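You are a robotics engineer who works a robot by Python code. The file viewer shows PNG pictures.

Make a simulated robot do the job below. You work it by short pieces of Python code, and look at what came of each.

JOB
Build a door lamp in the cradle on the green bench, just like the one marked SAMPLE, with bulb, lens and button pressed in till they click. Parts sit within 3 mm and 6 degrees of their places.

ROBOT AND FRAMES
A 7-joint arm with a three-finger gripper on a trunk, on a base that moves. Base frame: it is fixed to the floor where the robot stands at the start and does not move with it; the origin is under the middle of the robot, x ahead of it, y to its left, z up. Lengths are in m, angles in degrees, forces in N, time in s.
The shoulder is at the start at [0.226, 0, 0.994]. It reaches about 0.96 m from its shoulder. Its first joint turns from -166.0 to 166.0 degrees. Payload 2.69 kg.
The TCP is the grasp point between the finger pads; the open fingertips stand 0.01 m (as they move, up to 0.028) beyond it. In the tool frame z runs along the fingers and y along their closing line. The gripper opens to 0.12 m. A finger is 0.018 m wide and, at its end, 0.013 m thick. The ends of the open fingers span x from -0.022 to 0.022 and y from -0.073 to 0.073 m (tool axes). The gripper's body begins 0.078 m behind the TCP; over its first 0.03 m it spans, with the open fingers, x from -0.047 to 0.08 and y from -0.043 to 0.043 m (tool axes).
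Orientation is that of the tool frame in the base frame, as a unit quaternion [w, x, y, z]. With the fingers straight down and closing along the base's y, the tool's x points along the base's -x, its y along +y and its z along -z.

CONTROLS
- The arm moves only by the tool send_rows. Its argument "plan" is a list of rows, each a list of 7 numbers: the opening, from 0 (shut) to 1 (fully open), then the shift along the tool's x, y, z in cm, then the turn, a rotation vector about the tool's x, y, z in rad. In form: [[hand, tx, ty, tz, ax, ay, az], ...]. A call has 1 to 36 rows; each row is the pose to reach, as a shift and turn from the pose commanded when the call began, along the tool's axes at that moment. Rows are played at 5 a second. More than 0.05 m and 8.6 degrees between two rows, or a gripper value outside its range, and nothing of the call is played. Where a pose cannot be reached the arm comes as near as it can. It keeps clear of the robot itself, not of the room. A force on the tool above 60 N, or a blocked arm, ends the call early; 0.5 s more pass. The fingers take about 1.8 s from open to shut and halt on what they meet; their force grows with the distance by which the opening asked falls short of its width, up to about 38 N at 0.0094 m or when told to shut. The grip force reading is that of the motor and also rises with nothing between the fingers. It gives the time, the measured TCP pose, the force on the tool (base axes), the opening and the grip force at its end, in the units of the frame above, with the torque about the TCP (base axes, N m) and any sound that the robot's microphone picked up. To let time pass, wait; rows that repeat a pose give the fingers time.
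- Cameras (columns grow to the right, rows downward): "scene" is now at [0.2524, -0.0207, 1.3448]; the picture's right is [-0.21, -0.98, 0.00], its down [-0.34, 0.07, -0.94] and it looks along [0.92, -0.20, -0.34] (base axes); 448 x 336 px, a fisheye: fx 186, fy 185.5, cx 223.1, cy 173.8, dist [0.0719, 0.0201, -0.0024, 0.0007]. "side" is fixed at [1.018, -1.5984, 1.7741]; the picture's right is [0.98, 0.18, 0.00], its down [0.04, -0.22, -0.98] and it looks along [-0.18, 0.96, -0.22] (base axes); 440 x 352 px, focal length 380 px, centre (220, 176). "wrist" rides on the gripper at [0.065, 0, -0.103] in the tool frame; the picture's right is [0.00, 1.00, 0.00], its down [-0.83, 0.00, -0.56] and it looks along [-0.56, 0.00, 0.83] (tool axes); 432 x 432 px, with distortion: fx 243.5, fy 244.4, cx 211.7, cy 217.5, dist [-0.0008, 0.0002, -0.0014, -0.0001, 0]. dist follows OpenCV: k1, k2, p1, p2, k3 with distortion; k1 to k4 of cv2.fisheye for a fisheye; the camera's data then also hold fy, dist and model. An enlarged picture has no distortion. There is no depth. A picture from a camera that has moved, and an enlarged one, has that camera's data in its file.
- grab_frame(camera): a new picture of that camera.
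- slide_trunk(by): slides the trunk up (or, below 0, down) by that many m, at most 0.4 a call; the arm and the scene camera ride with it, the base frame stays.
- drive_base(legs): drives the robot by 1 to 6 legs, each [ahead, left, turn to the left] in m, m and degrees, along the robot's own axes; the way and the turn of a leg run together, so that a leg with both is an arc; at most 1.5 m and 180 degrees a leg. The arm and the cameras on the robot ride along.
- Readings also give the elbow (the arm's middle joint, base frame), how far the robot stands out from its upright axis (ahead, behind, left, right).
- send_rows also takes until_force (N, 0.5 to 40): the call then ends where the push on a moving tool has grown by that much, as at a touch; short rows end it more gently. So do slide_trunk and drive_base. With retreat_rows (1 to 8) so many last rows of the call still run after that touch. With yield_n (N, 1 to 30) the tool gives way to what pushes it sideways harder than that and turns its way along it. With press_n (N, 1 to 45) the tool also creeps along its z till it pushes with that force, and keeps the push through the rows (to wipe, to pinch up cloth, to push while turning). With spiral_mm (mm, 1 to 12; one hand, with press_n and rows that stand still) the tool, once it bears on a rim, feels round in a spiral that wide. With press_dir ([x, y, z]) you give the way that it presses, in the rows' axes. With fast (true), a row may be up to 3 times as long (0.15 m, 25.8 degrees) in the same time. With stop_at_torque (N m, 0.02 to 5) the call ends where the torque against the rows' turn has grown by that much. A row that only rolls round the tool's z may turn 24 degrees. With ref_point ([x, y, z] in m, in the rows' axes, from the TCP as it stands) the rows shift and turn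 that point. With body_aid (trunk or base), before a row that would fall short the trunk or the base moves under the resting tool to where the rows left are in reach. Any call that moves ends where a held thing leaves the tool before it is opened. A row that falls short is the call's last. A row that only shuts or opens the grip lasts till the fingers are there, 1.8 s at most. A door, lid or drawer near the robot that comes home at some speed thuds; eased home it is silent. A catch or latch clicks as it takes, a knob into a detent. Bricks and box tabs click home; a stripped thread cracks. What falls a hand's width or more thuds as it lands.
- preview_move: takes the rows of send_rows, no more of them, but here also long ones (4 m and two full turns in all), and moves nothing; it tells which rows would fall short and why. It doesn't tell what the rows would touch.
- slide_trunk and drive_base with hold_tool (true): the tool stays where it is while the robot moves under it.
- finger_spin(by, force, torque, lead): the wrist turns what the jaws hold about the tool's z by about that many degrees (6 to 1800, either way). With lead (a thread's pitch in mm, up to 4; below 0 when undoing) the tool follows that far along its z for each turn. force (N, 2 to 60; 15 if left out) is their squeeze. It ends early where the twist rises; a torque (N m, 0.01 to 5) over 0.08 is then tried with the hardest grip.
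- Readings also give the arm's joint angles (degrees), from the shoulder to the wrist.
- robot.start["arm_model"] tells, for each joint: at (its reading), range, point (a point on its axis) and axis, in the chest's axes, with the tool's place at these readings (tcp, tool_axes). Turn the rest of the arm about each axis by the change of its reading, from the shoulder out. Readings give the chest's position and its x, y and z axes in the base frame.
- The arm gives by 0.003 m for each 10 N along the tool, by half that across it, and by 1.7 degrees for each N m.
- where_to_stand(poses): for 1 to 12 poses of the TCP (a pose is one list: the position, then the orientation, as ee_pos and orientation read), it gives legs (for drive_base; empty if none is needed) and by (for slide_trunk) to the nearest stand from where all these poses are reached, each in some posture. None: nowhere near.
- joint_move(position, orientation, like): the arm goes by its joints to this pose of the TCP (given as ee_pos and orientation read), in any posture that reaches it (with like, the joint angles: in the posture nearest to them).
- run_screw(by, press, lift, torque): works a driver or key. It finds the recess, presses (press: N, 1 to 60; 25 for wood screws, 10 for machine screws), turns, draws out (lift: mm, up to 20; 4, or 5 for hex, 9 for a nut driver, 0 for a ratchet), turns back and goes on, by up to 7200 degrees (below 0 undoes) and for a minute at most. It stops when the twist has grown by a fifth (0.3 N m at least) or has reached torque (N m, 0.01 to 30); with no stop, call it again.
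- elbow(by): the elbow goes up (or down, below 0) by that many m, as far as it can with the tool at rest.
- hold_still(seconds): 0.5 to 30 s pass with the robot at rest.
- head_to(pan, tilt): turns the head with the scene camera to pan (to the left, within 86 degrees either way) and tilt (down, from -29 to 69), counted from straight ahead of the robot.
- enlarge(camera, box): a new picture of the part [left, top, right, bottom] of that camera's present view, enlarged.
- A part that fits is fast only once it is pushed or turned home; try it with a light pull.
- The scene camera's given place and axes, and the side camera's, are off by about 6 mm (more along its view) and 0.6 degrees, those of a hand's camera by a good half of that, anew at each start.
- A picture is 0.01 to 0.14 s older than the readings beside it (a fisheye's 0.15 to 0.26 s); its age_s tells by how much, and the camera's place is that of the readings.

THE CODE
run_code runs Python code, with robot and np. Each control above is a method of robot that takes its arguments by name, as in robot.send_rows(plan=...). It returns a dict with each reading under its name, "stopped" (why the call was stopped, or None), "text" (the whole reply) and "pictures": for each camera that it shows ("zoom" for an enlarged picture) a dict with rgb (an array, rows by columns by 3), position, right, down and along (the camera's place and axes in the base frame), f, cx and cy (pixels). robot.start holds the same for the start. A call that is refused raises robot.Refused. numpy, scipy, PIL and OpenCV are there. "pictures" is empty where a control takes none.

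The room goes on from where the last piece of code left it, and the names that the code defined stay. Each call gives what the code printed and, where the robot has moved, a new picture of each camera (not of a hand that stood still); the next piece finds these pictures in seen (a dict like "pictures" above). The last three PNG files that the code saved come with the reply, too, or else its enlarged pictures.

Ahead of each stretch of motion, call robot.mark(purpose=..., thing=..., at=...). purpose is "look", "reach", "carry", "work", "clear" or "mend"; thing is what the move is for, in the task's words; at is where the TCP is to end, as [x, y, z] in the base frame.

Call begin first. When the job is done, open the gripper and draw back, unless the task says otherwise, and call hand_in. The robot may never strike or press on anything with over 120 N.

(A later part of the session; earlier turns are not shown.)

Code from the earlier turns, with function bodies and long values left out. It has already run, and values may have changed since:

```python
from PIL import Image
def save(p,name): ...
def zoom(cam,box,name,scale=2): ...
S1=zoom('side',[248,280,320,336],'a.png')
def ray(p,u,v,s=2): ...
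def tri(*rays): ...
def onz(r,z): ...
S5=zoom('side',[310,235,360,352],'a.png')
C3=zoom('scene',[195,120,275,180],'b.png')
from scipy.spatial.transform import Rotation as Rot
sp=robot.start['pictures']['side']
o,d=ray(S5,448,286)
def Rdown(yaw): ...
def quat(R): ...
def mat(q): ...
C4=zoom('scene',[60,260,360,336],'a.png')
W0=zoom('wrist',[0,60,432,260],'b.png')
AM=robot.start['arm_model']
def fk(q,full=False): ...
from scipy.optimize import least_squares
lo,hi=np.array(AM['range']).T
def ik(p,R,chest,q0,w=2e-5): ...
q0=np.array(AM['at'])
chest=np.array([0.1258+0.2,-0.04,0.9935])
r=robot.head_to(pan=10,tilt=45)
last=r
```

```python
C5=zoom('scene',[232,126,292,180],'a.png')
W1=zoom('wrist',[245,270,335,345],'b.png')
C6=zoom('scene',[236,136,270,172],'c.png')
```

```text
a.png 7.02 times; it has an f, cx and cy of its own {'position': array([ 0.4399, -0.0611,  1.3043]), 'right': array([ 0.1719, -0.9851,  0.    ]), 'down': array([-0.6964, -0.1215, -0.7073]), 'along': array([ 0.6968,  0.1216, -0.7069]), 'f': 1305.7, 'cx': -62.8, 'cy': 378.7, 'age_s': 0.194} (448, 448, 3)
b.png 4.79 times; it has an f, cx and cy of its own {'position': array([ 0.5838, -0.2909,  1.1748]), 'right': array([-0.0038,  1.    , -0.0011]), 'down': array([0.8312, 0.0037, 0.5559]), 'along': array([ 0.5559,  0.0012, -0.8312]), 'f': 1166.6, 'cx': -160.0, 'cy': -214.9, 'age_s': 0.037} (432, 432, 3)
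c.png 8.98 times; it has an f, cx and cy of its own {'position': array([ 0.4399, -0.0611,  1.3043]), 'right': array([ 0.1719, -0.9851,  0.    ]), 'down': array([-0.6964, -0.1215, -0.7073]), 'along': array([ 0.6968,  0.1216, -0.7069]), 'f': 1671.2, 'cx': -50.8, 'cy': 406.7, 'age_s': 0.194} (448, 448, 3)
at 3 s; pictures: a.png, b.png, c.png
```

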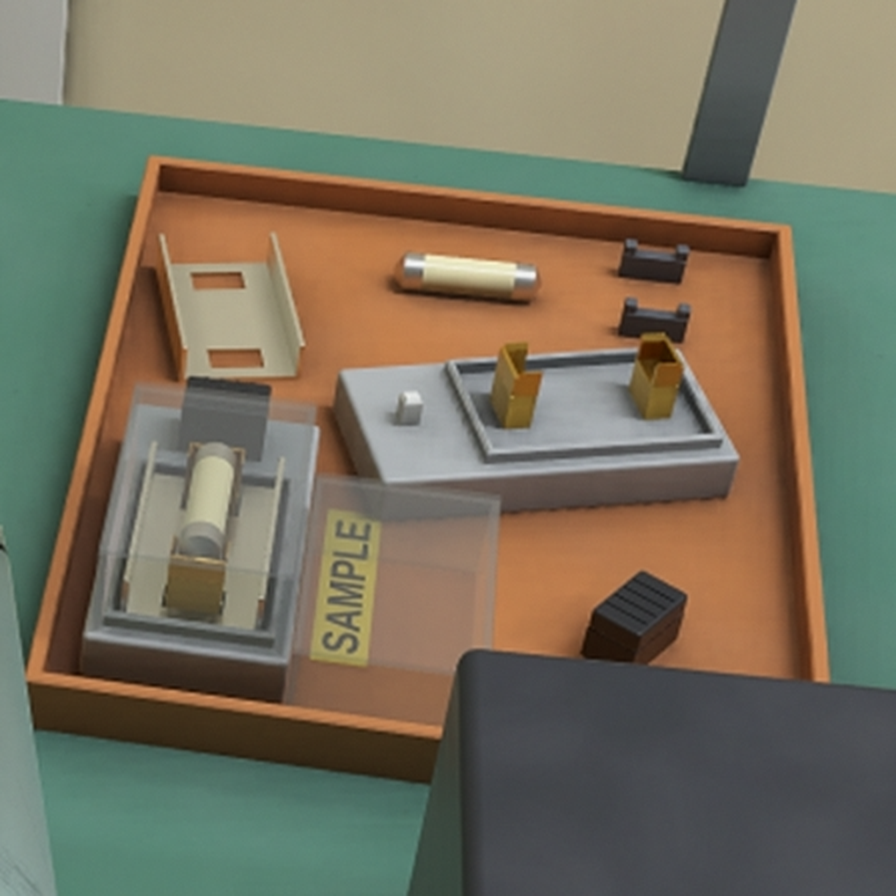

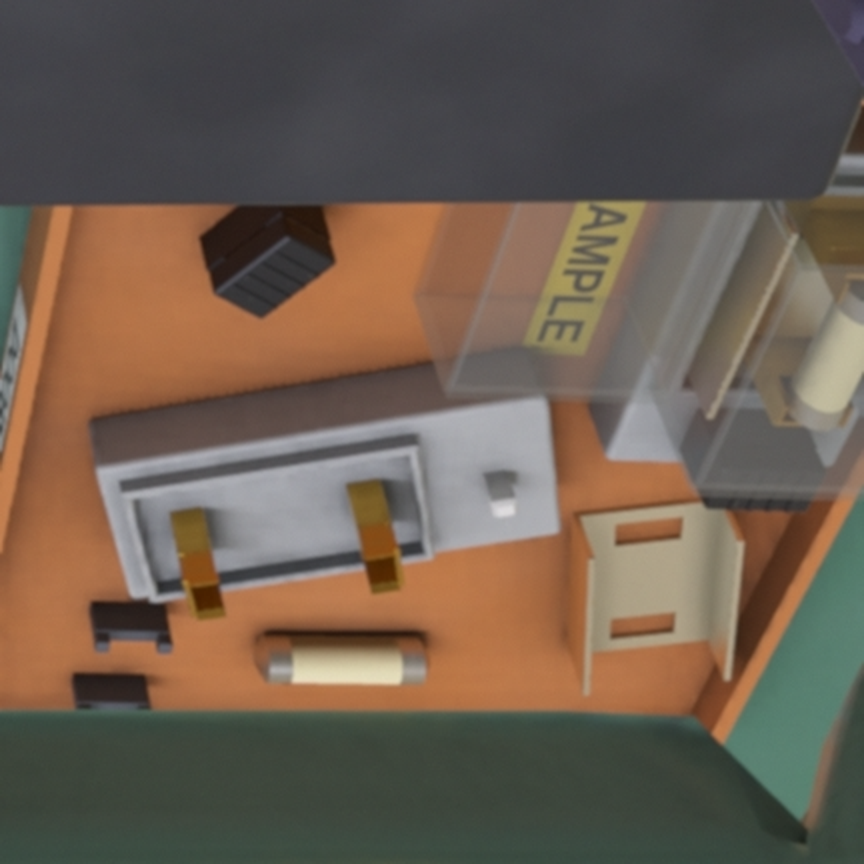

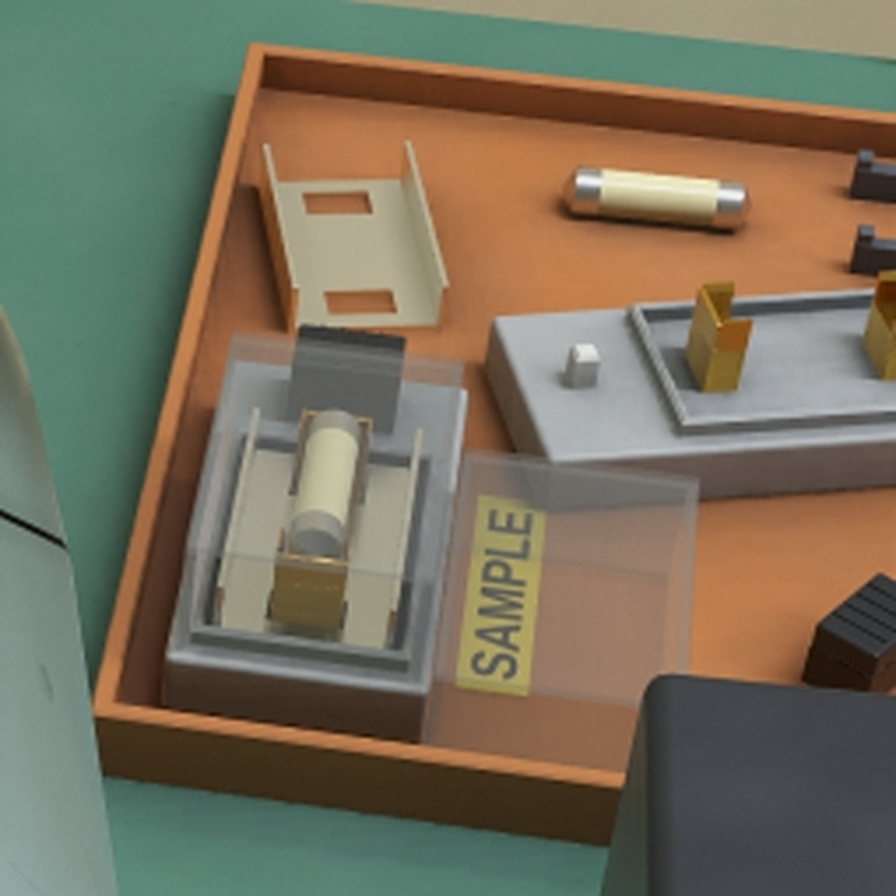

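```python
print({k:last[k] for k in ['ee_pos','orientation','joint angles','chest position']})
for n,a,b,c in [('h nr',(420,468),(739,459),(97,465)),('h nl',(356,311),(386,482),(546,397)),('h fl',(492,305),(340,371),(559,532)),('stem',(433,305),(410,394),(504,509))]:
    print(n,tri(ray(S1,*a),ray(C5,*b),ray(W1,*c)))
from scipy.interpolate import PchipInterpolator
from scipy.spatial.transform import Slerp
def fkb(r):
    p,R=fk(np.array(r['joint angles'])); return p+np.array(r['chest position']),R
cmd={'p':(np.array(last['ee_pos'])+fkb(last)[0])/2,'R':Rdown(180),'g':1.0}
LOG=[]
def row(p,R,g):
    d=cmd['R'].T@(np.array(p)-cmd['p'])*100
    return [float(np.clip(g,0,1))]+list(map(float,d))+list(map(float,Rot.from_matrix(cmd['R'].T@R).as_rotvec()))
def path(pts,R1=None,g1=None,vmax=0.04,wmax=7.5,blend=0.03,rspan=(0,1),gspan=(0,0.8),nmin=2):
    P=[cmd['p']]+[np.array(p,float) for p in pts]
    R1=cmd['R'] if R1 is None else R1; g1=cmd['g'] if g1 is None else g1
    D=[P[0]]
    for i in range(1,len(P)-1):
        a,b,c=P[i-1],P[i],P[i+1]; la=np.linalg.norm(b-a);lc=np.linalg.norm(c-b)
        s=b+(a-b)*min(blend/la,0.5);e=b+(c-b)*min(blend/lc,0.5)
        for t in np.linspace(0,1,15): D.append((1-t)**2*s+2*t*(1-t)*b+t*t*e)
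    D.append(P[-1]);D=np.array(D)
    L=np.r_[0,np.cumsum(np.linalg.norm(np.diff(D,axis=0),axis=1))+1e-12*np.arange(1,len(D))]
    rv=Rot.from_matrix(cmd['R'].T@R1).as_rotvec()
    for n in range(nmin,37):
        t=np.arange(1,n+1)/n; a=0.25
        s=np.where(t<a,t*t/(2*a),np.where(t>1-a,(1-a)-(1-t)**2/(2*a),t-a/2))/(1-a)
        fr=np.clip((s-rspan[0])/(rspan[1]-rspan[0]),0,1)
        if np.diff(np.r_[0,s]).max()*L[-1]<=vmax and np.diff(np.r_[0,fr]).max()*np.degrees(np.linalg.norm(rv))<=wmax: break
    fg=np.clip((s-gspan[0])/(gspan[1]-gspan[0]),0,1)
    return [(np.array([np.interp(si*L[-1],L,D[:,k]) for k in range(3)]),cmd['R']@Rot.from_rotvec(rv*f).as_matrix(),cmd['g']+(g1-cmd['g'])*h) for si,f,h in zip(s,fr,fg)]
def preview(W): print(robot.preview_move(plan=[row(*w) for w in W])['text'])
def yawof(R): return np.degrees(np.arctan2(R[1,0],R[0,0]))%360
def go(W,**kw):
    global last
    r=robot.send_rows(plan=[row(*w) for w in W],**kw); last=r
    cmd['p'],cmd['R'],cmd['g']=np.array(W[-1][0],float),W[-1][1],W[-1][2]
    print(r['text'].split('elbow')[0].strip().replace('\n',' | '))
    tail=[l for l in r['text'].split('\n') if l.split(':')[0] not in ('time','ee_pos','orientation','ft_force','ft_torque','gripper_width','grip_force','joint angles','robot x, y, heading','stands out','chest axes','head pan, tilt','trunk travel left (down, up)')]
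    print(' ',tail,'stopped:',r['stopped'])
    pf,Rf=fkb(r)
    print('  cmd',cmd['p'],round(yawof(cmd['R']),2),'fk',pf,round(yawof(Rf),2),Rf[:,2],'meas yaw',round(yawof(mat(r['orientation'])),2),mat(r['orientation'])[:,2])
    LOG.append((dict(cmd),r))
    return r
W=path([[0.88,-0.195,1.065],[1.027,-0.135,0.965]],Rdown(285),0.072/0.12,blend=0.12)
print(len(W));preview(W)
```

```text
{'ee_pos': [0.6466, -0.2929, 1.0719], 'orientation': [0.0, 0.0, 1.0, 0.0], 'joint angles': [-24.2, 114.4, 50.4, 116.2, 48.2, 109.8, 71.6], 'chest position': [0.3251, -0.0757, 0.9931]}
h nr (array([ 1.016 , -0.1965,  0.8712]), [0.0025, 0.0036, 0.0053])
h nl (array([ 0.9919, -0.1053,  0.871 ]), [0.0032, 0.0042, 0.0061])
h fl (array([ 1.0392, -0.0916,  0.8703]), [0.0033, 0.0047, 0.0067])
stem (array([ 1.0188, -0.1102,  0.8793]), [0.0032, 0.0048, 0.0069])
19
every row is in reach
at 3 s; pictures: scene, wrist, side
```

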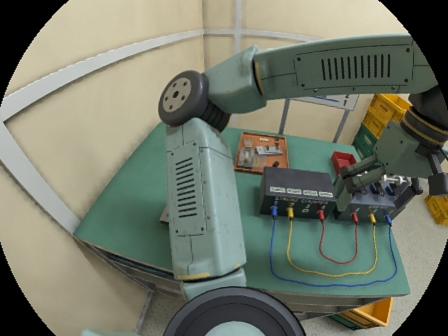

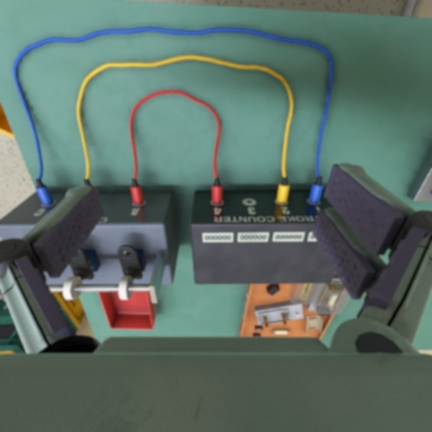

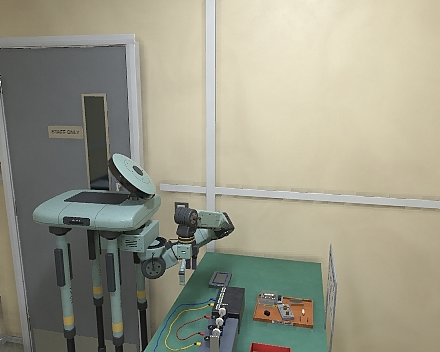

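```python
W=path([[0.88,-0.2,1.065],[1.028,-0.146,0.965]],Rdown(285),0.072/0.12,blend=0.12)
robot.mark(purpose='reach',thing='door lamp housing',at=[1.028,-0.146,0.965])
r=go(W)
def grab(cam,name,scale=2):
    p=robot.grab_frame(camera=cam)['pictures'][cam]
    im=Image.fromarray(p['rgb']); im.resize((im.width*scale,im.height*scale),Image.LANCZOS).save(name); return p
A0=zoom('wrist',[0,0,432,432],'a.png')
A1=zoom('wrist',[140,80,290,230],'b.png')
```

```text
time: 7.6 | ee_pos: [1.0287, -0.1453, 0.9655] | orientation: [0.001, 0.793, -0.61, -0.001] | ft_force: [-0.2, 0.2, 0.8] | ft_torque: [0.04, 0.0, 0.06] | gripper_width: 0.0715 | grip_force: 0.1 | joint angles: [-28.4, 108.9, 84.4, 66.0, 74.5, 102.5, 34.8]
  ['elbow: [0.7412, 0.055, 1.1136]', "joints allow a turn about the tool's z of: [130.0, -210.0]", 'chest position: [0.3251, -0.0757, 0.9931]'] stopped: None
  cmd [ 1.028 -0.146  0.965] 285.0 fk [ 1.0288 -0.1452  0.9644] 284.95 [-0.002  -0.0018 -1.    ] meas yaw 284.86 [-0.0028 -0.0004 -1.    ]
a.png 1.00 times; it has an f, cx and cy of its own {'position': array([ 1.0476, -0.2072,  1.0691]), 'right': array([-0.965 , -0.2624,  0.0018]), 'down': array([-0.2171,  0.8023,  0.556 ]), 'along': array([-0.1474,  0.5361, -0.8312]), 'f': 242.7, 'cx': 211.4, 'cy': 216.5, 'age_s': 0.024} (432, 432, 3)
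b.png 2.88 times; it has an f, cx and cy of its own {'position': array([ 1.0476, -0.2072,  1.0691]), 'right': array([-0.965 , -0.2624,  0.0018]), 'down': array([-0.2171,  0.8023,  0.556 ]), 'along': array([-0.1474,  0.5361, -0.8312]), 'f': 700.9, 'cx': 206.4, 'cy': 394.7, 'age_s': 0.024} (432, 432, 3)
at 8 s; pictures: scene, wrist, side, a.png, b.png
```

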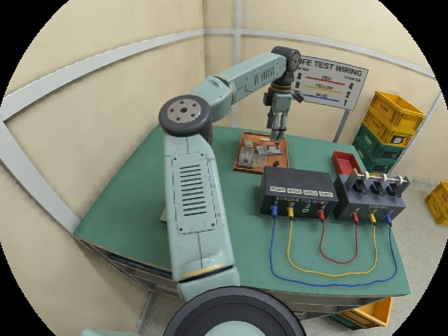

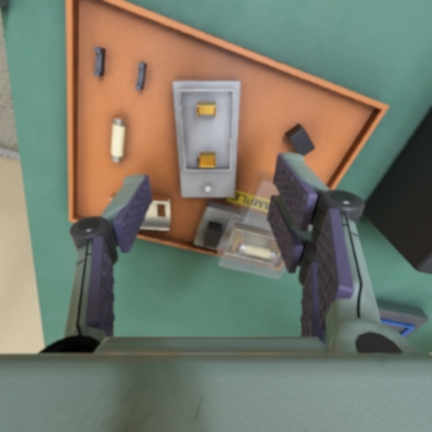

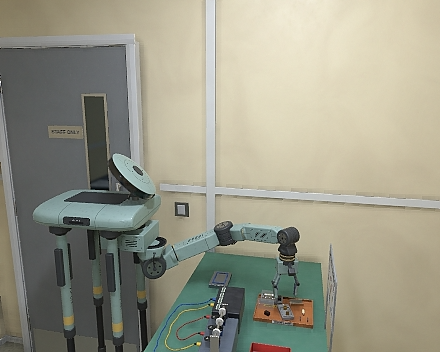

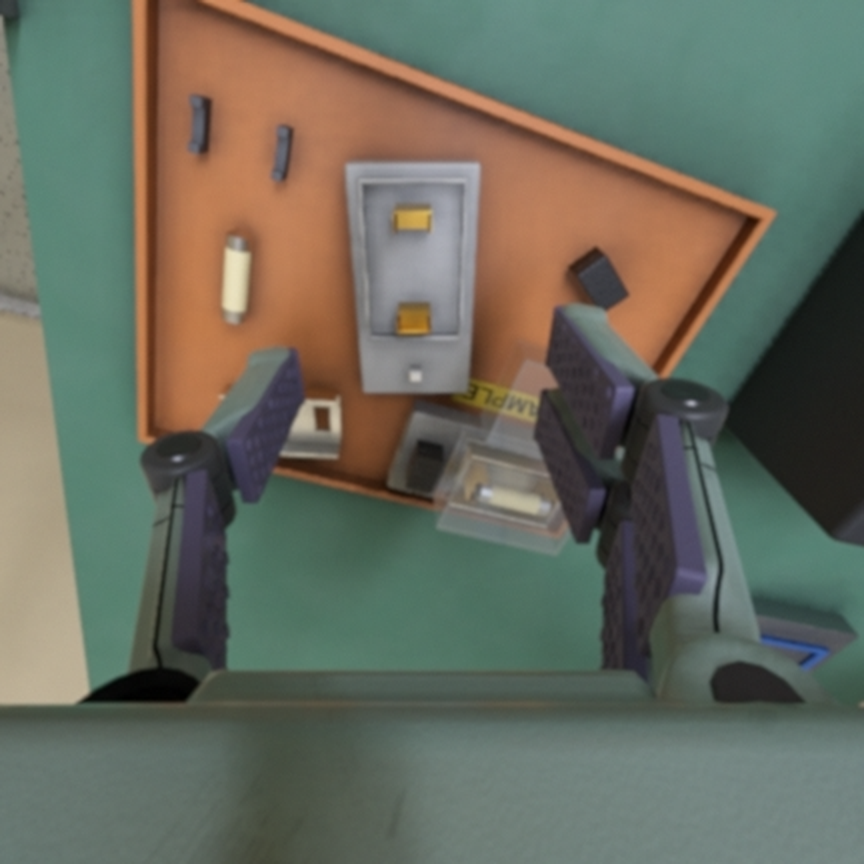

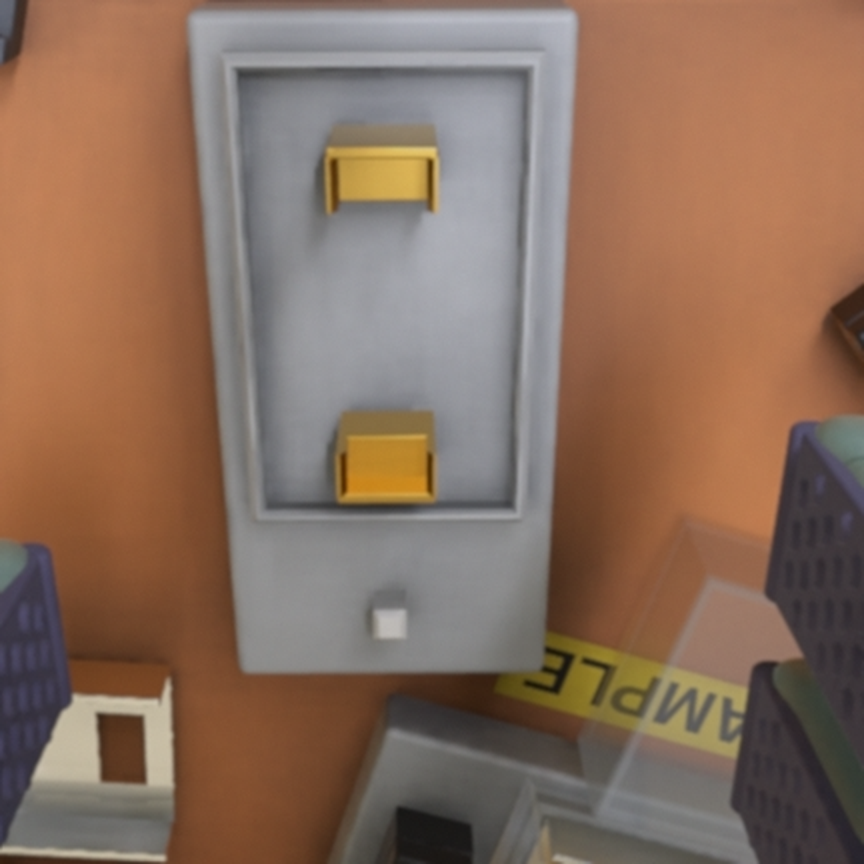

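```python
A2=zoom('wrist',[185,175,295,285],'a.png')
A3=zoom('wrist',[80,105,160,185],'b.png')
A4=zoom('wrist',[245,110,335,200],'c.png')
for z in (0.865,0.868,0.871):
    H=np.array([onz(ray(A1,*uv),z) for uv in [(188,10),(579,10),(546,674),(239,674)]])
    print(z,H[:,:2].ravel(),H.mean(0),[round(np.linalg.norm(H[i]-H[(i+1)%4]),4) for i in range(4)], np.degrees(np.arctan2(*((H[0]+H[1]-H[2]-H[3])[[1,0]])))%360)
for n,a,b,c,d in [('h nr',(420,468),(739,459),(97,465),(579,12)),('h nl',(356,311),(386,482),(546,397),(546,674)),('h fl',(492,305),(340,371),(559,532),(239,674)),('stem',(433,305),(410,394),(504,509),(389,623))]:
    print(n,tri(ray(S1,*a),ray(A1,*d)),tri(ray(C5,*b),ray(A1,*d)),tri(ray(W1,*c),ray(A1,*d)))
```

```text
a.png 3.92 times; it has an f, cx and cy of its own {'position': array([ 1.0476, -0.2072,  1.0691]), 'right': array([-0.965 , -0.2624,  0.0018]), 'down': array([-0.2171,  0.8023,  0.556 ]), 'along': array([-0.1474,  0.5361, -0.8312]), 'f': 955.6, 'cx': 104.8, 'cy': 166.7, 'age_s': 0.024} (432, 432, 3)
b.png 5.40 times; it has an f, cx and cy of its own {'position': array([ 1.0476, -0.2072,  1.0691]), 'right': array([-0.965 , -0.2624,  0.0018]), 'down': array([-0.2171,  0.8023,  0.556 ]), 'along': array([-0.1474,  0.5361, -0.8312]), 'f': 1314.8, 'cx': 710.7, 'cy': 605.2, 'age_s': 0.024} (432, 432, 3)
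c.png 4.80 times; it has an f, cx and cy of its own {'position': array([ 1.0476, -0.2072,  1.0691]), 'right': array([-0.965 , -0.2624,  0.0018]), 'down': array([-0.2171,  0.8023,  0.556 ]), 'along': array([-0.1474,  0.5361, -0.8312]), 'f': 1167.7, 'cx': -159.7, 'cy': 514.1, 'age_s': 0.024} (432, 432, 3)
0.865 [ 1.0706 -0.1836  1.0224 -0.1967  0.9962 -0.1037  1.0454 -0.0903] [ 1.0337 -0.1436  0.865 ] [np.float64(0.0499), np.float64(0.0967), np.float64(0.051), np.float64(0.0966)] 285.42185596680497
0.868 [ 1.0702 -0.1839  1.0228 -0.1968  0.997  -0.1052  1.0454 -0.0921] [ 1.0339 -0.1445  0.868 ] [np.float64(0.0492), np.float64(0.0952), np.float64(0.0502), np.float64(0.0952)] 285.4218559668051
0.871 [ 1.0699 -0.1843  1.0232 -0.197   0.9977 -0.1067  1.0455 -0.0938] [ 1.0341 -0.1454  0.871 ] [np.float64(0.0484), np.float64(0.0938), np.float64(0.0495), np.float64(0.0938)] 285.42185596680497
h nr (array([ 1.0195, -0.1966,  0.8735]), [0.0039, 0.0039]) (array([ 1.0228, -0.1955,  0.8663]), [0.0011, 0.0011]) (array([ 1.0225, -0.1982,  0.8643]), [0.0018, 0.0018])
h nl (array([ 0.9946, -0.1068,  0.8739]), [0.0038, 0.0038]) (array([ 0.9967, -0.1027,  0.8657]), [0.0013, 0.0013]) (array([ 0.997 , -0.1071,  0.8668]), [0.0022, 0.0022])
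h fl (array([ 1.0418, -0.097 ,  0.877 ]), [0.0037, 0.0037]) (array([ 1.0459, -0.0884,  0.8641]), [0.0013, 0.0013]) (array([ 1.0455, -0.0936,  0.8658]), [0.0024, 0.0024])
stem (array([ 1.0218, -0.115 ,  0.8847]), [0.0042, 0.0042]) (array([ 1.0254, -0.1078,  0.8733]), [0.0022, 0.0022]) (array([ 1.025 , -0.1126,  0.8738]), [0.002, 0.002])
at 8 s; pictures: a.png, b.png, c.png
```

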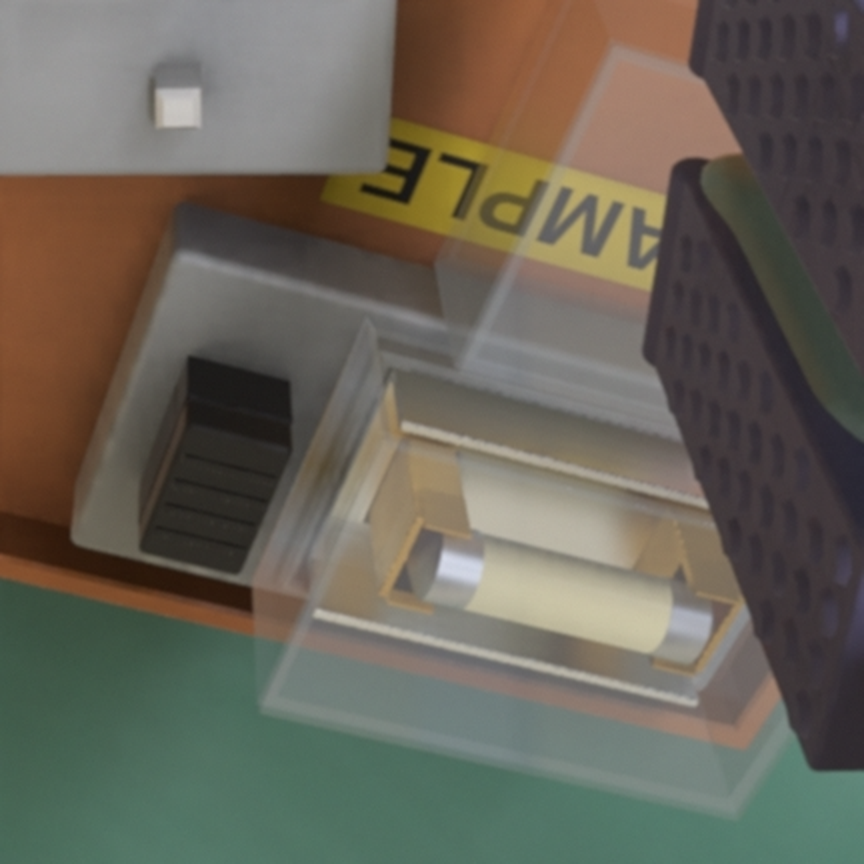

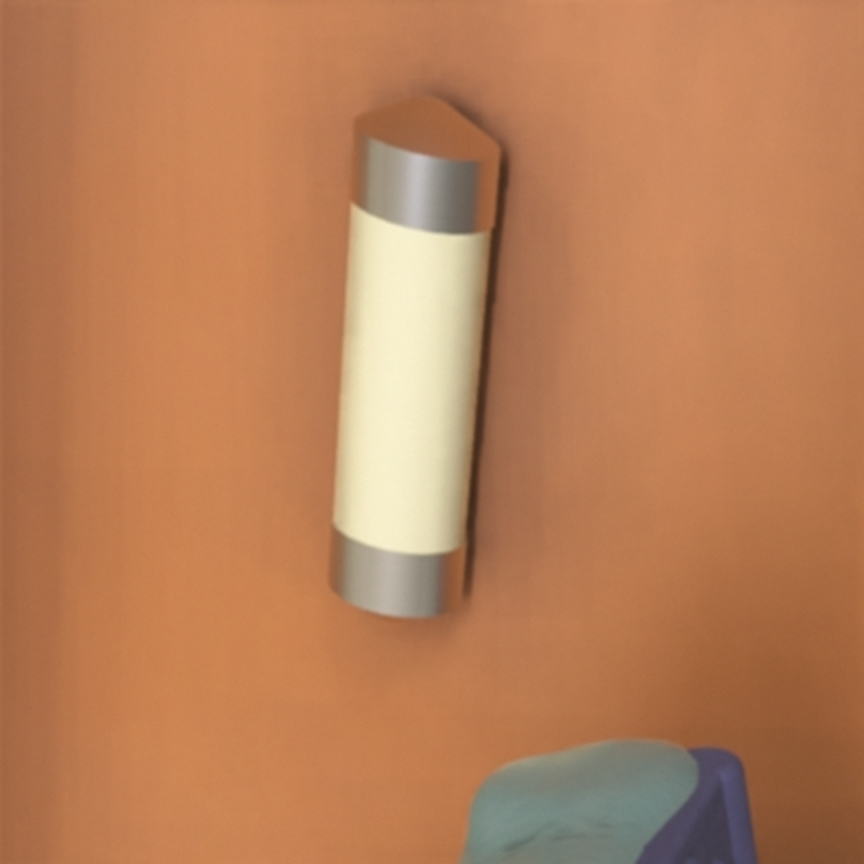

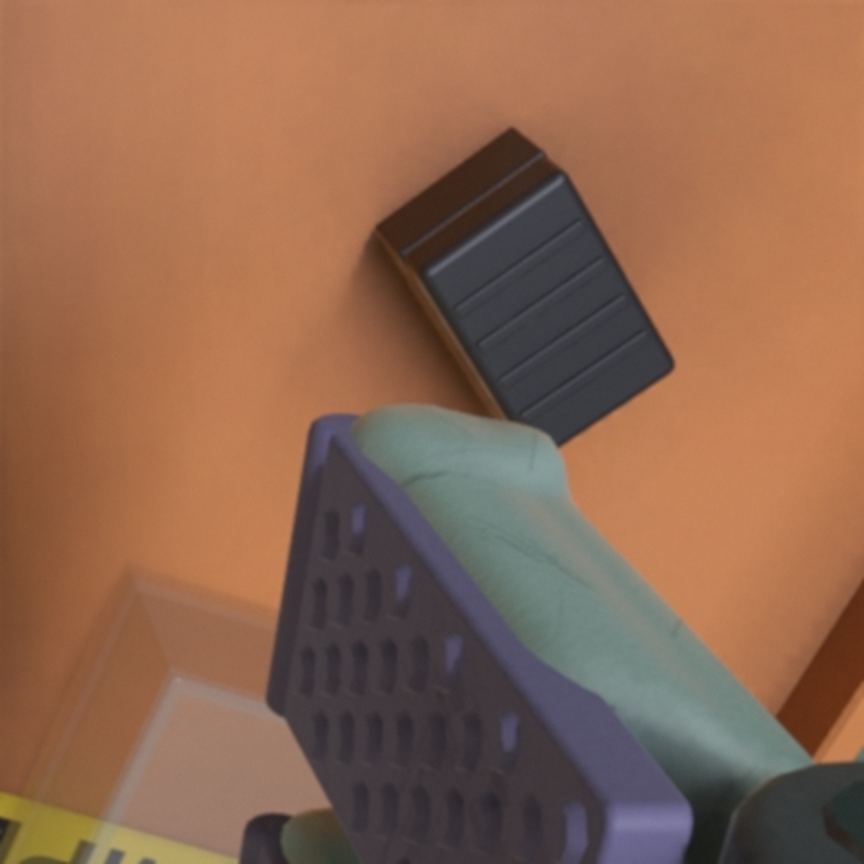

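```python
F1=zoom('wrist',[105,160,177,232],'a.png')
F2=zoom('wrist',[245,148,317,220],'b.png')
S8=zoom('side',[255,265,325,325],'c.png')
```

```text
a.png 6.00 times; it has an f, cx and cy of its own {'position': array([ 1.0476, -0.2072,  1.0691]), 'right': array([-0.965 , -0.2624,  0.0018]), 'down': array([-0.2171,  0.8023,  0.556 ]), 'along': array([-0.1474,  0.5361, -0.8312]), 'f': 1459.9, 'cx': 639.8, 'cy': 343.9, 'age_s': 0.024} (432, 432, 3)
b.png 6.00 times; it has an f, cx and cy of its own {'position': array([ 1.0476, -0.2072,  1.0691]), 'right': array([-0.965 , -0.2624,  0.0018]), 'down': array([-0.2171,  0.8023,  0.556 ]), 'along': array([-0.1474,  0.5361, -0.8312]), 'f': 1459.9, 'cx': -199.7, 'cy': 415.7, 'age_s': 0.024} (432, 432, 3)
c.png 5.87 times; it has an f, cx and cy of its own {'position': array([ 1.018 , -1.5984,  1.7741]), 'right': array([0.9832, 0.1824, 0.    ]), 'down': array([ 0.0401, -0.2161, -0.9755]), 'along': array([-0.1779,  0.9592, -0.2198]), 'f': 2227.0, 'cx': -190.7, 'cy': -522.1, 'age_s': 0.025} (352, 440, 3)
at 8 s; pictures: a.png, b.png, c.png
```

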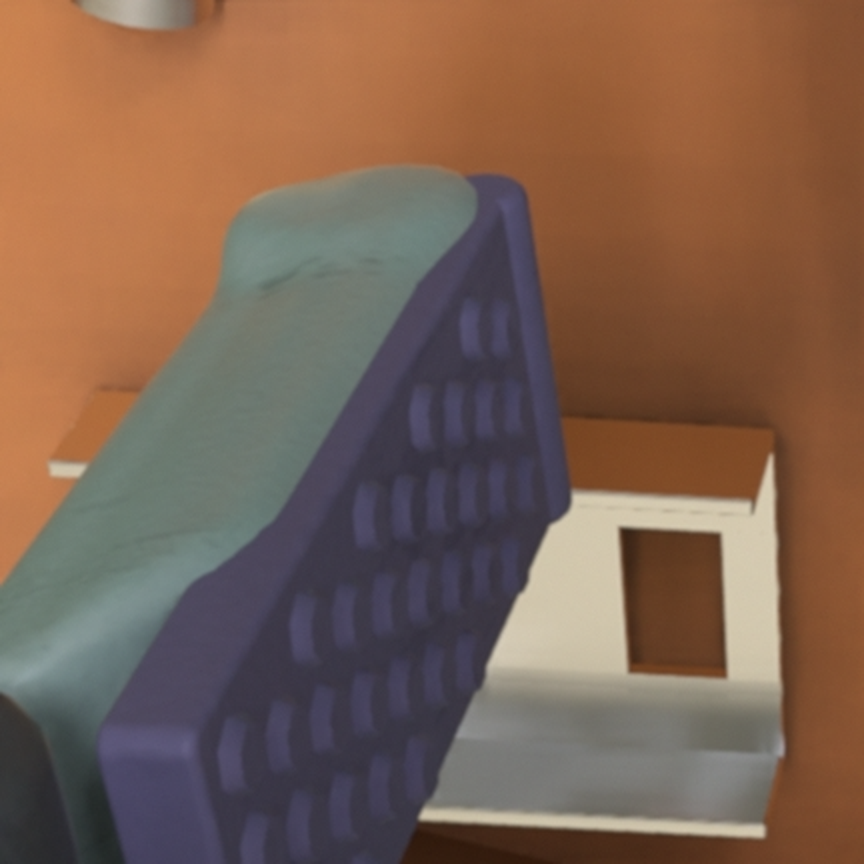

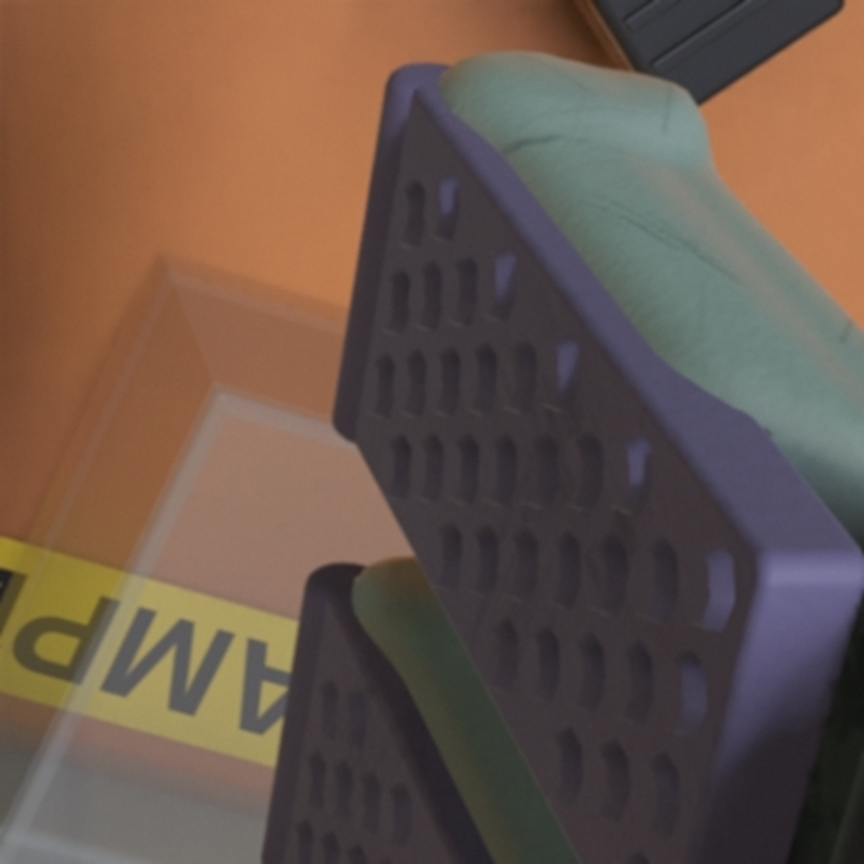

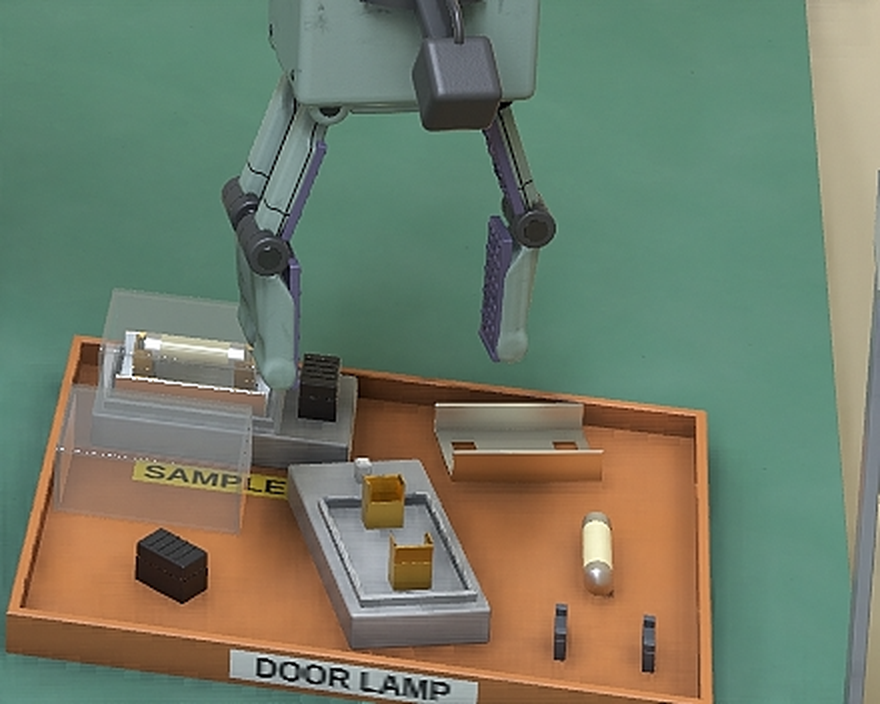

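```python
CP=np.array([0.065,0,-0.103]); CR=np.column_stack([[0,1,0],[-0.8312,0,-0.556],[-0.556,0,0.8312]])
def nrm(p,u,v,s=2):
    u=(u+0.5)/s-0.5; v=(v+0.5)/s-0.5
    return np.array([(u-p['cx'])/p['f'],(v-p['cy'])/p['f'],1])
def tray_(p,u,v,s=2):
    d=CR@nrm(p,u,v,s); return CP,d/np.linalg.norm(d)
def onax(r,k,val):
    o,d=r; return o+d*(val-o[k])/d[k]
FO=[(F1,(525,176),0.009,-0.0715/2),(F1,(573,512),-0.009,-0.0715/2),(F2,(389,64),0.022,0.0715/2),(F2,(331,432),0.004,0.0715/2),(F2,(308,563),-0.004,0.0715/2),(A2,(641,358),-0.022,0.0715/2),
    (W0,(192,385),0.009,-0.06),(W0,(208,439),-0.009,-0.06),(W0,(666,340),0.022,0.06),(W0,(648,401),0.004,0.06),(W0,(640,429),-0.004,0.06),(W0,(625,475),-0.022,0.06)]
for p,uv,x,y in FO:
    print(x,y,onax(tray_(p,*uv),1,y),onax(tray_(p,*uv),0,x))
```

```text
0.009 -0.03575 [ 0.0083 -0.0357  0.0254] [ 0.009  -0.0353  0.0238]
-0.009 -0.03575 [-0.0097 -0.0357  0.0247] [-0.009  -0.0354  0.0235]
0.022 0.03575 [0.0203 0.0357 0.0265] [0.022  0.0344 0.0216]
0.004 0.03575 [0.0018 0.0357 0.0268] [0.004  0.0345 0.0222]
-0.004 0.03575 [-0.0058  0.0357  0.0273] [-0.004   0.0348  0.024 ]
-0.022 0.03575 [-0.0248  0.0357  0.0277] [-0.022   0.0346  0.0236]
0.009 -0.06 [ 0.008  -0.06    0.0105] [ 0.009  -0.0589  0.0085]
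-0.009 -0.06 [-0.0087 -0.06    0.0106] [-0.009  -0.0602  0.011 ]
0.022 0.06 [0.0198 0.06   0.0116] [0.022  0.0571 0.0061]
0.004 0.06 [0.0027 0.06   0.0117] [0.004  0.0587 0.0092]
-0.004 0.06 [-0.0061  0.06    0.0116] [-0.004   0.0582  0.0082]
-0.022 0.06 [-0.0228  0.06    0.0125] [-0.022   0.0595  0.0115]
at 8 s; pictures: none, as the robot has not moved
```

```python
def toolpose(r=None):
    r=r or last
    pf,Rf=fkb(r); return (np.array(r['ee_pos'])+pf)/2, Rf
TP={}
TP['A']=(np.array([1.0285,-0.1453,0.9652]),fkb(last)[1])
robot.mark(purpose='reach',thing='door lamp housing',at=[1.034,-0.1445,0.888])
r=go(path([[1.034,-0.1445,0.92],[1.034,-0.1445,0.888]],Rdown(285.3),0.068/0.12,vmax=0.018,rspan=(0,0.6)))
B0=zoom('wrist',[0,0,432,432],'a.png')
B1=zoom('wrist',[110,85,310,285],'b.png')
S9=zoom('side',[255,275,325,335],'c.png')
```

```text
time: 9.3 | ee_pos: [1.0346, -0.1446, 0.8885] | orientation: [0.001, 0.795, -0.606, -0.001] | ft_force: [0.1, -1.2, 0.7] | ft_torque: [-0.01, 0.0, 0.02] | gripper_width: 0.0685 | grip_force: 0.0 | joint angles: [-30.0, 103.2, 88.0, 71.1, 78.0, 96.2, 32.7]
  ['elbow: [0.7464, 0.0683, 1.0782]', "joints allow a turn about the tool's z of: [140.0, -210.0]", 'chest position: [0.3251, -0.0757, 0.9931]'] stopped: None
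  cmd [ 1.034  -0.1445  0.888 ] 285.3 fk [ 1.0341 -0.1443  0.8865] 285.32 [-0.0026  0.     -1.    ] meas yaw 285.37 [-0.0028 -0.0004 -1.    ]
a.png 1.00 times; it has an f, cx and cy of its own {'position': array([ 1.0525, -0.2056,  0.9906]), 'right': array([-0.9628, -0.2702,  0.0006]), 'down': array([-0.2244,  0.801 ,  0.555 ]), 'along': array([-0.1506,  0.5342, -0.8319]), 'f': 242.7, 'cx': 211.4, 'cy': 216.5, 'age_s': 0.044} (432, 432, 3)
b.png 2.16 times; it has an f, cx and cy of its own {'position': array([ 1.0525, -0.2056,  0.9906]), 'right': array([-0.9628, -0.2702,  0.0006]), 'down': array([-0.2244,  0.801 ,  0.555 ]), 'along': array([-0.1506,  0.5342, -0.8319]), 'f': 525.3, 'cx': 219.6, 'cy': 285.3, 'age_s': 0.044} (432, 432, 3)
c.png 5.87 times; it has an f, cx and cy of its own {'position': array([ 1.018 , -1.5984,  1.7741]), 'right': array([0.9832, 0.1824, 0.    ]), 'down': array([ 0.0401, -0.2161, -0.9755]), 'along': array([-0.1779,  0.9592, -0.2198]), 'f': 2227.0, 'cx': -190.7, 'cy': -580.8, 'age_s': 0.045} (352, 440, 3)
at 9 s; pictures: scene, wrist, side, a.png, b.png, c.png
```

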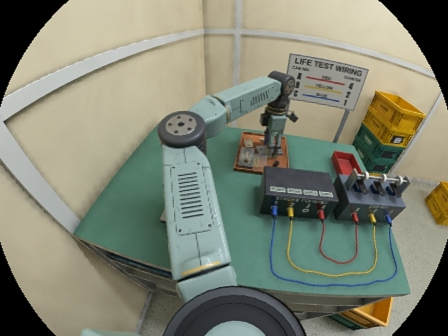

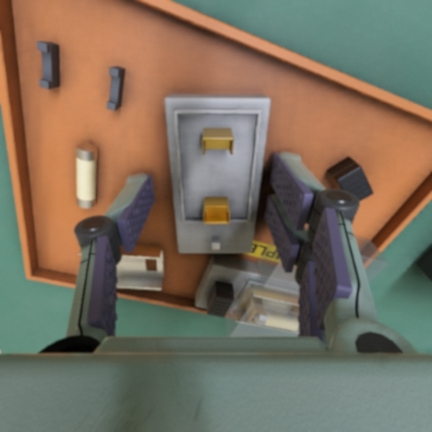

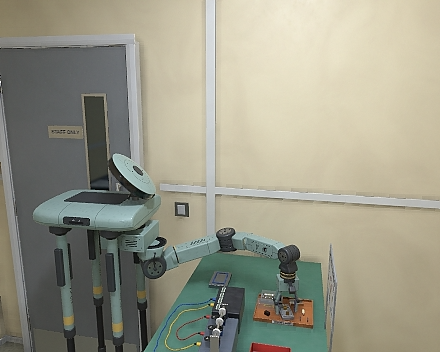

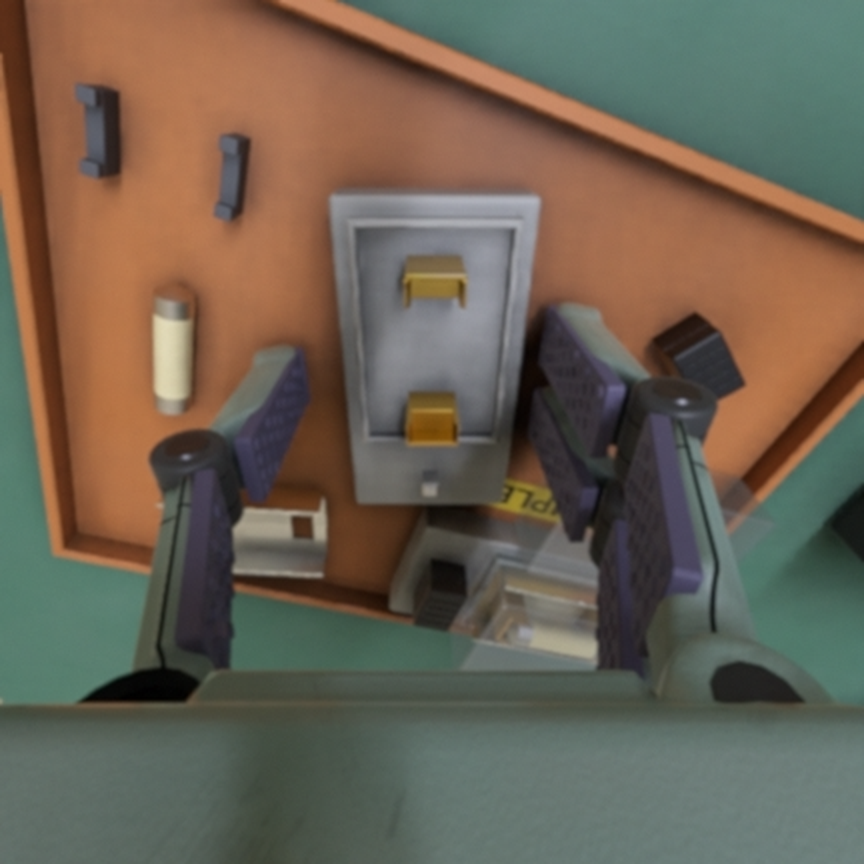

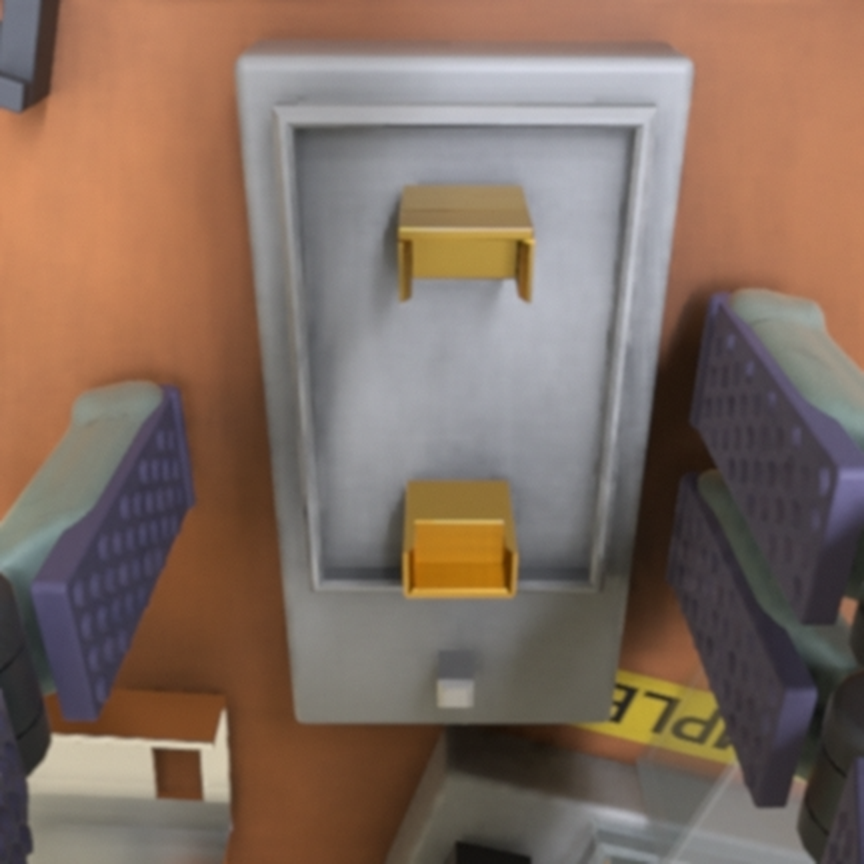

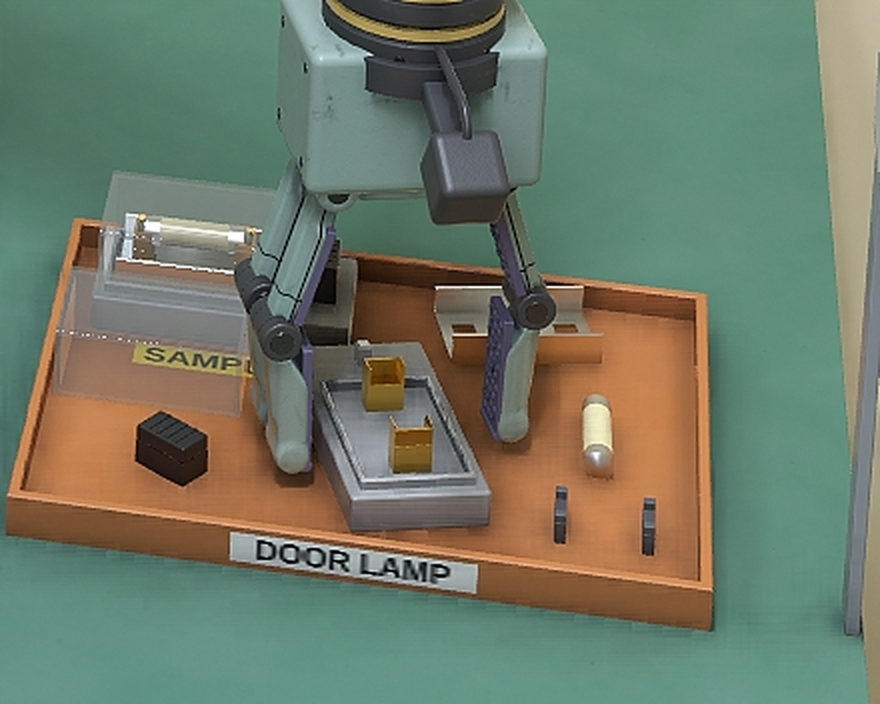

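```python
TP['B']=(np.array([1.0343,-0.1444,0.8875]),fkb(last)[1])
B2=zoom('wrist',[50,130,140,220],'a.png')
B3=zoom('wrist',[70,215,180,325],'b.png')
B4=zoom('wrist',[190,235,310,355],'c.png')
B5=zoom('wrist',[305,140,395,230],'d.png')
B6=zoom('wrist',[180,110,252,182],'e.png')
B7=zoom('wrist',[180,188,252,260],'f.png')
import os
def show(*ps,scale=2):
    for p,n in zip(ps,'abc'):
        im=Image.fromarray(p['rgb']); im.resize((im.width*scale,im.height*scale),Image.LANCZOS).save(n+'.png')
```

```text
a.png 4.80 times; it has an f, cx and cy of its own {'position': array([ 1.0525, -0.2056,  0.9906]), 'right': array([-0.9628, -0.2702,  0.0006]), 'down': array([-0.2244,  0.801 ,  0.555 ]), 'along': array([-0.1506,  0.5342, -0.8319]), 'f': 1167.7, 'cx': 775.4, 'cy': 418.3, 'age_s': 0.044} (432, 432, 3)
b.png 3.92 times; it has an f, cx and cy of its own {'position': array([ 1.0525, -0.2056,  0.9906]), 'right': array([-0.9628, -0.2702,  0.0006]), 'down': array([-0.2244,  0.801 ,  0.555 ]), 'along': array([-0.1506,  0.5342, -0.8319]), 'f': 954.8, 'cx': 556.3, 'cy': 10.0, 'age_s': 0.044} (432, 432, 3)
c.png 3.59 times; it has an f, cx and cy of its own {'position': array([ 1.0525, -0.2056,  0.9906]), 'right': array([-0.9628, -0.2702,  0.0006]), 'down': array([-0.2244,  0.801 ,  0.555 ]), 'along': array([-0.1506,  0.5342, -0.8319]), 'f': 874.8, 'cx': 78.0, 'cy': -62.4, 'age_s': 0.044} (432, 432, 3)
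d.png 4.79 times; it has an f, cx and cy of its own {'position': array([ 1.0525, -0.2056,  0.9906]), 'right': array([-0.9628, -0.2702,  0.0006]), 'down': array([-0.2244,  0.801 ,  0.555 ]), 'along': array([-0.1506,  0.5342, -0.8319]), 'f': 1166.6, 'cx': -447.0, 'cy': 370.3, 'age_s': 0.044} (432, 432, 3)
e.png 6.00 times; it has an f, cx and cy of its own {'position': array([ 1.0525, -0.2056,  0.9906]), 'right': array([-0.9628, -0.2702,  0.0006]), 'down': array([-0.2244,  0.801 ,  0.555 ]), 'along': array([-0.1506,  0.5342, -0.8319]), 'f': 1459.9, 'cx': 190.1, 'cy': 642.5, 'age_s': 0.044} (432, 432, 3)
f.png 6.00 times; it has an f, cx and cy of its own {'position': array([ 1.0525, -0.2056,  0.9906]), 'right': array([-0.9628, -0.2702,  0.0006]), 'down': array([-0.2244,  0.801 ,  0.555 ]), 'along': array([-0.1506,  0.5342, -0.8319]), 'f': 1459.9, 'cx': 190.1, 'cy': 176.8, 'age_s': 0.044} (432, 432, 3)
at 9 s; pictures: d.png, e.png, f.png
```

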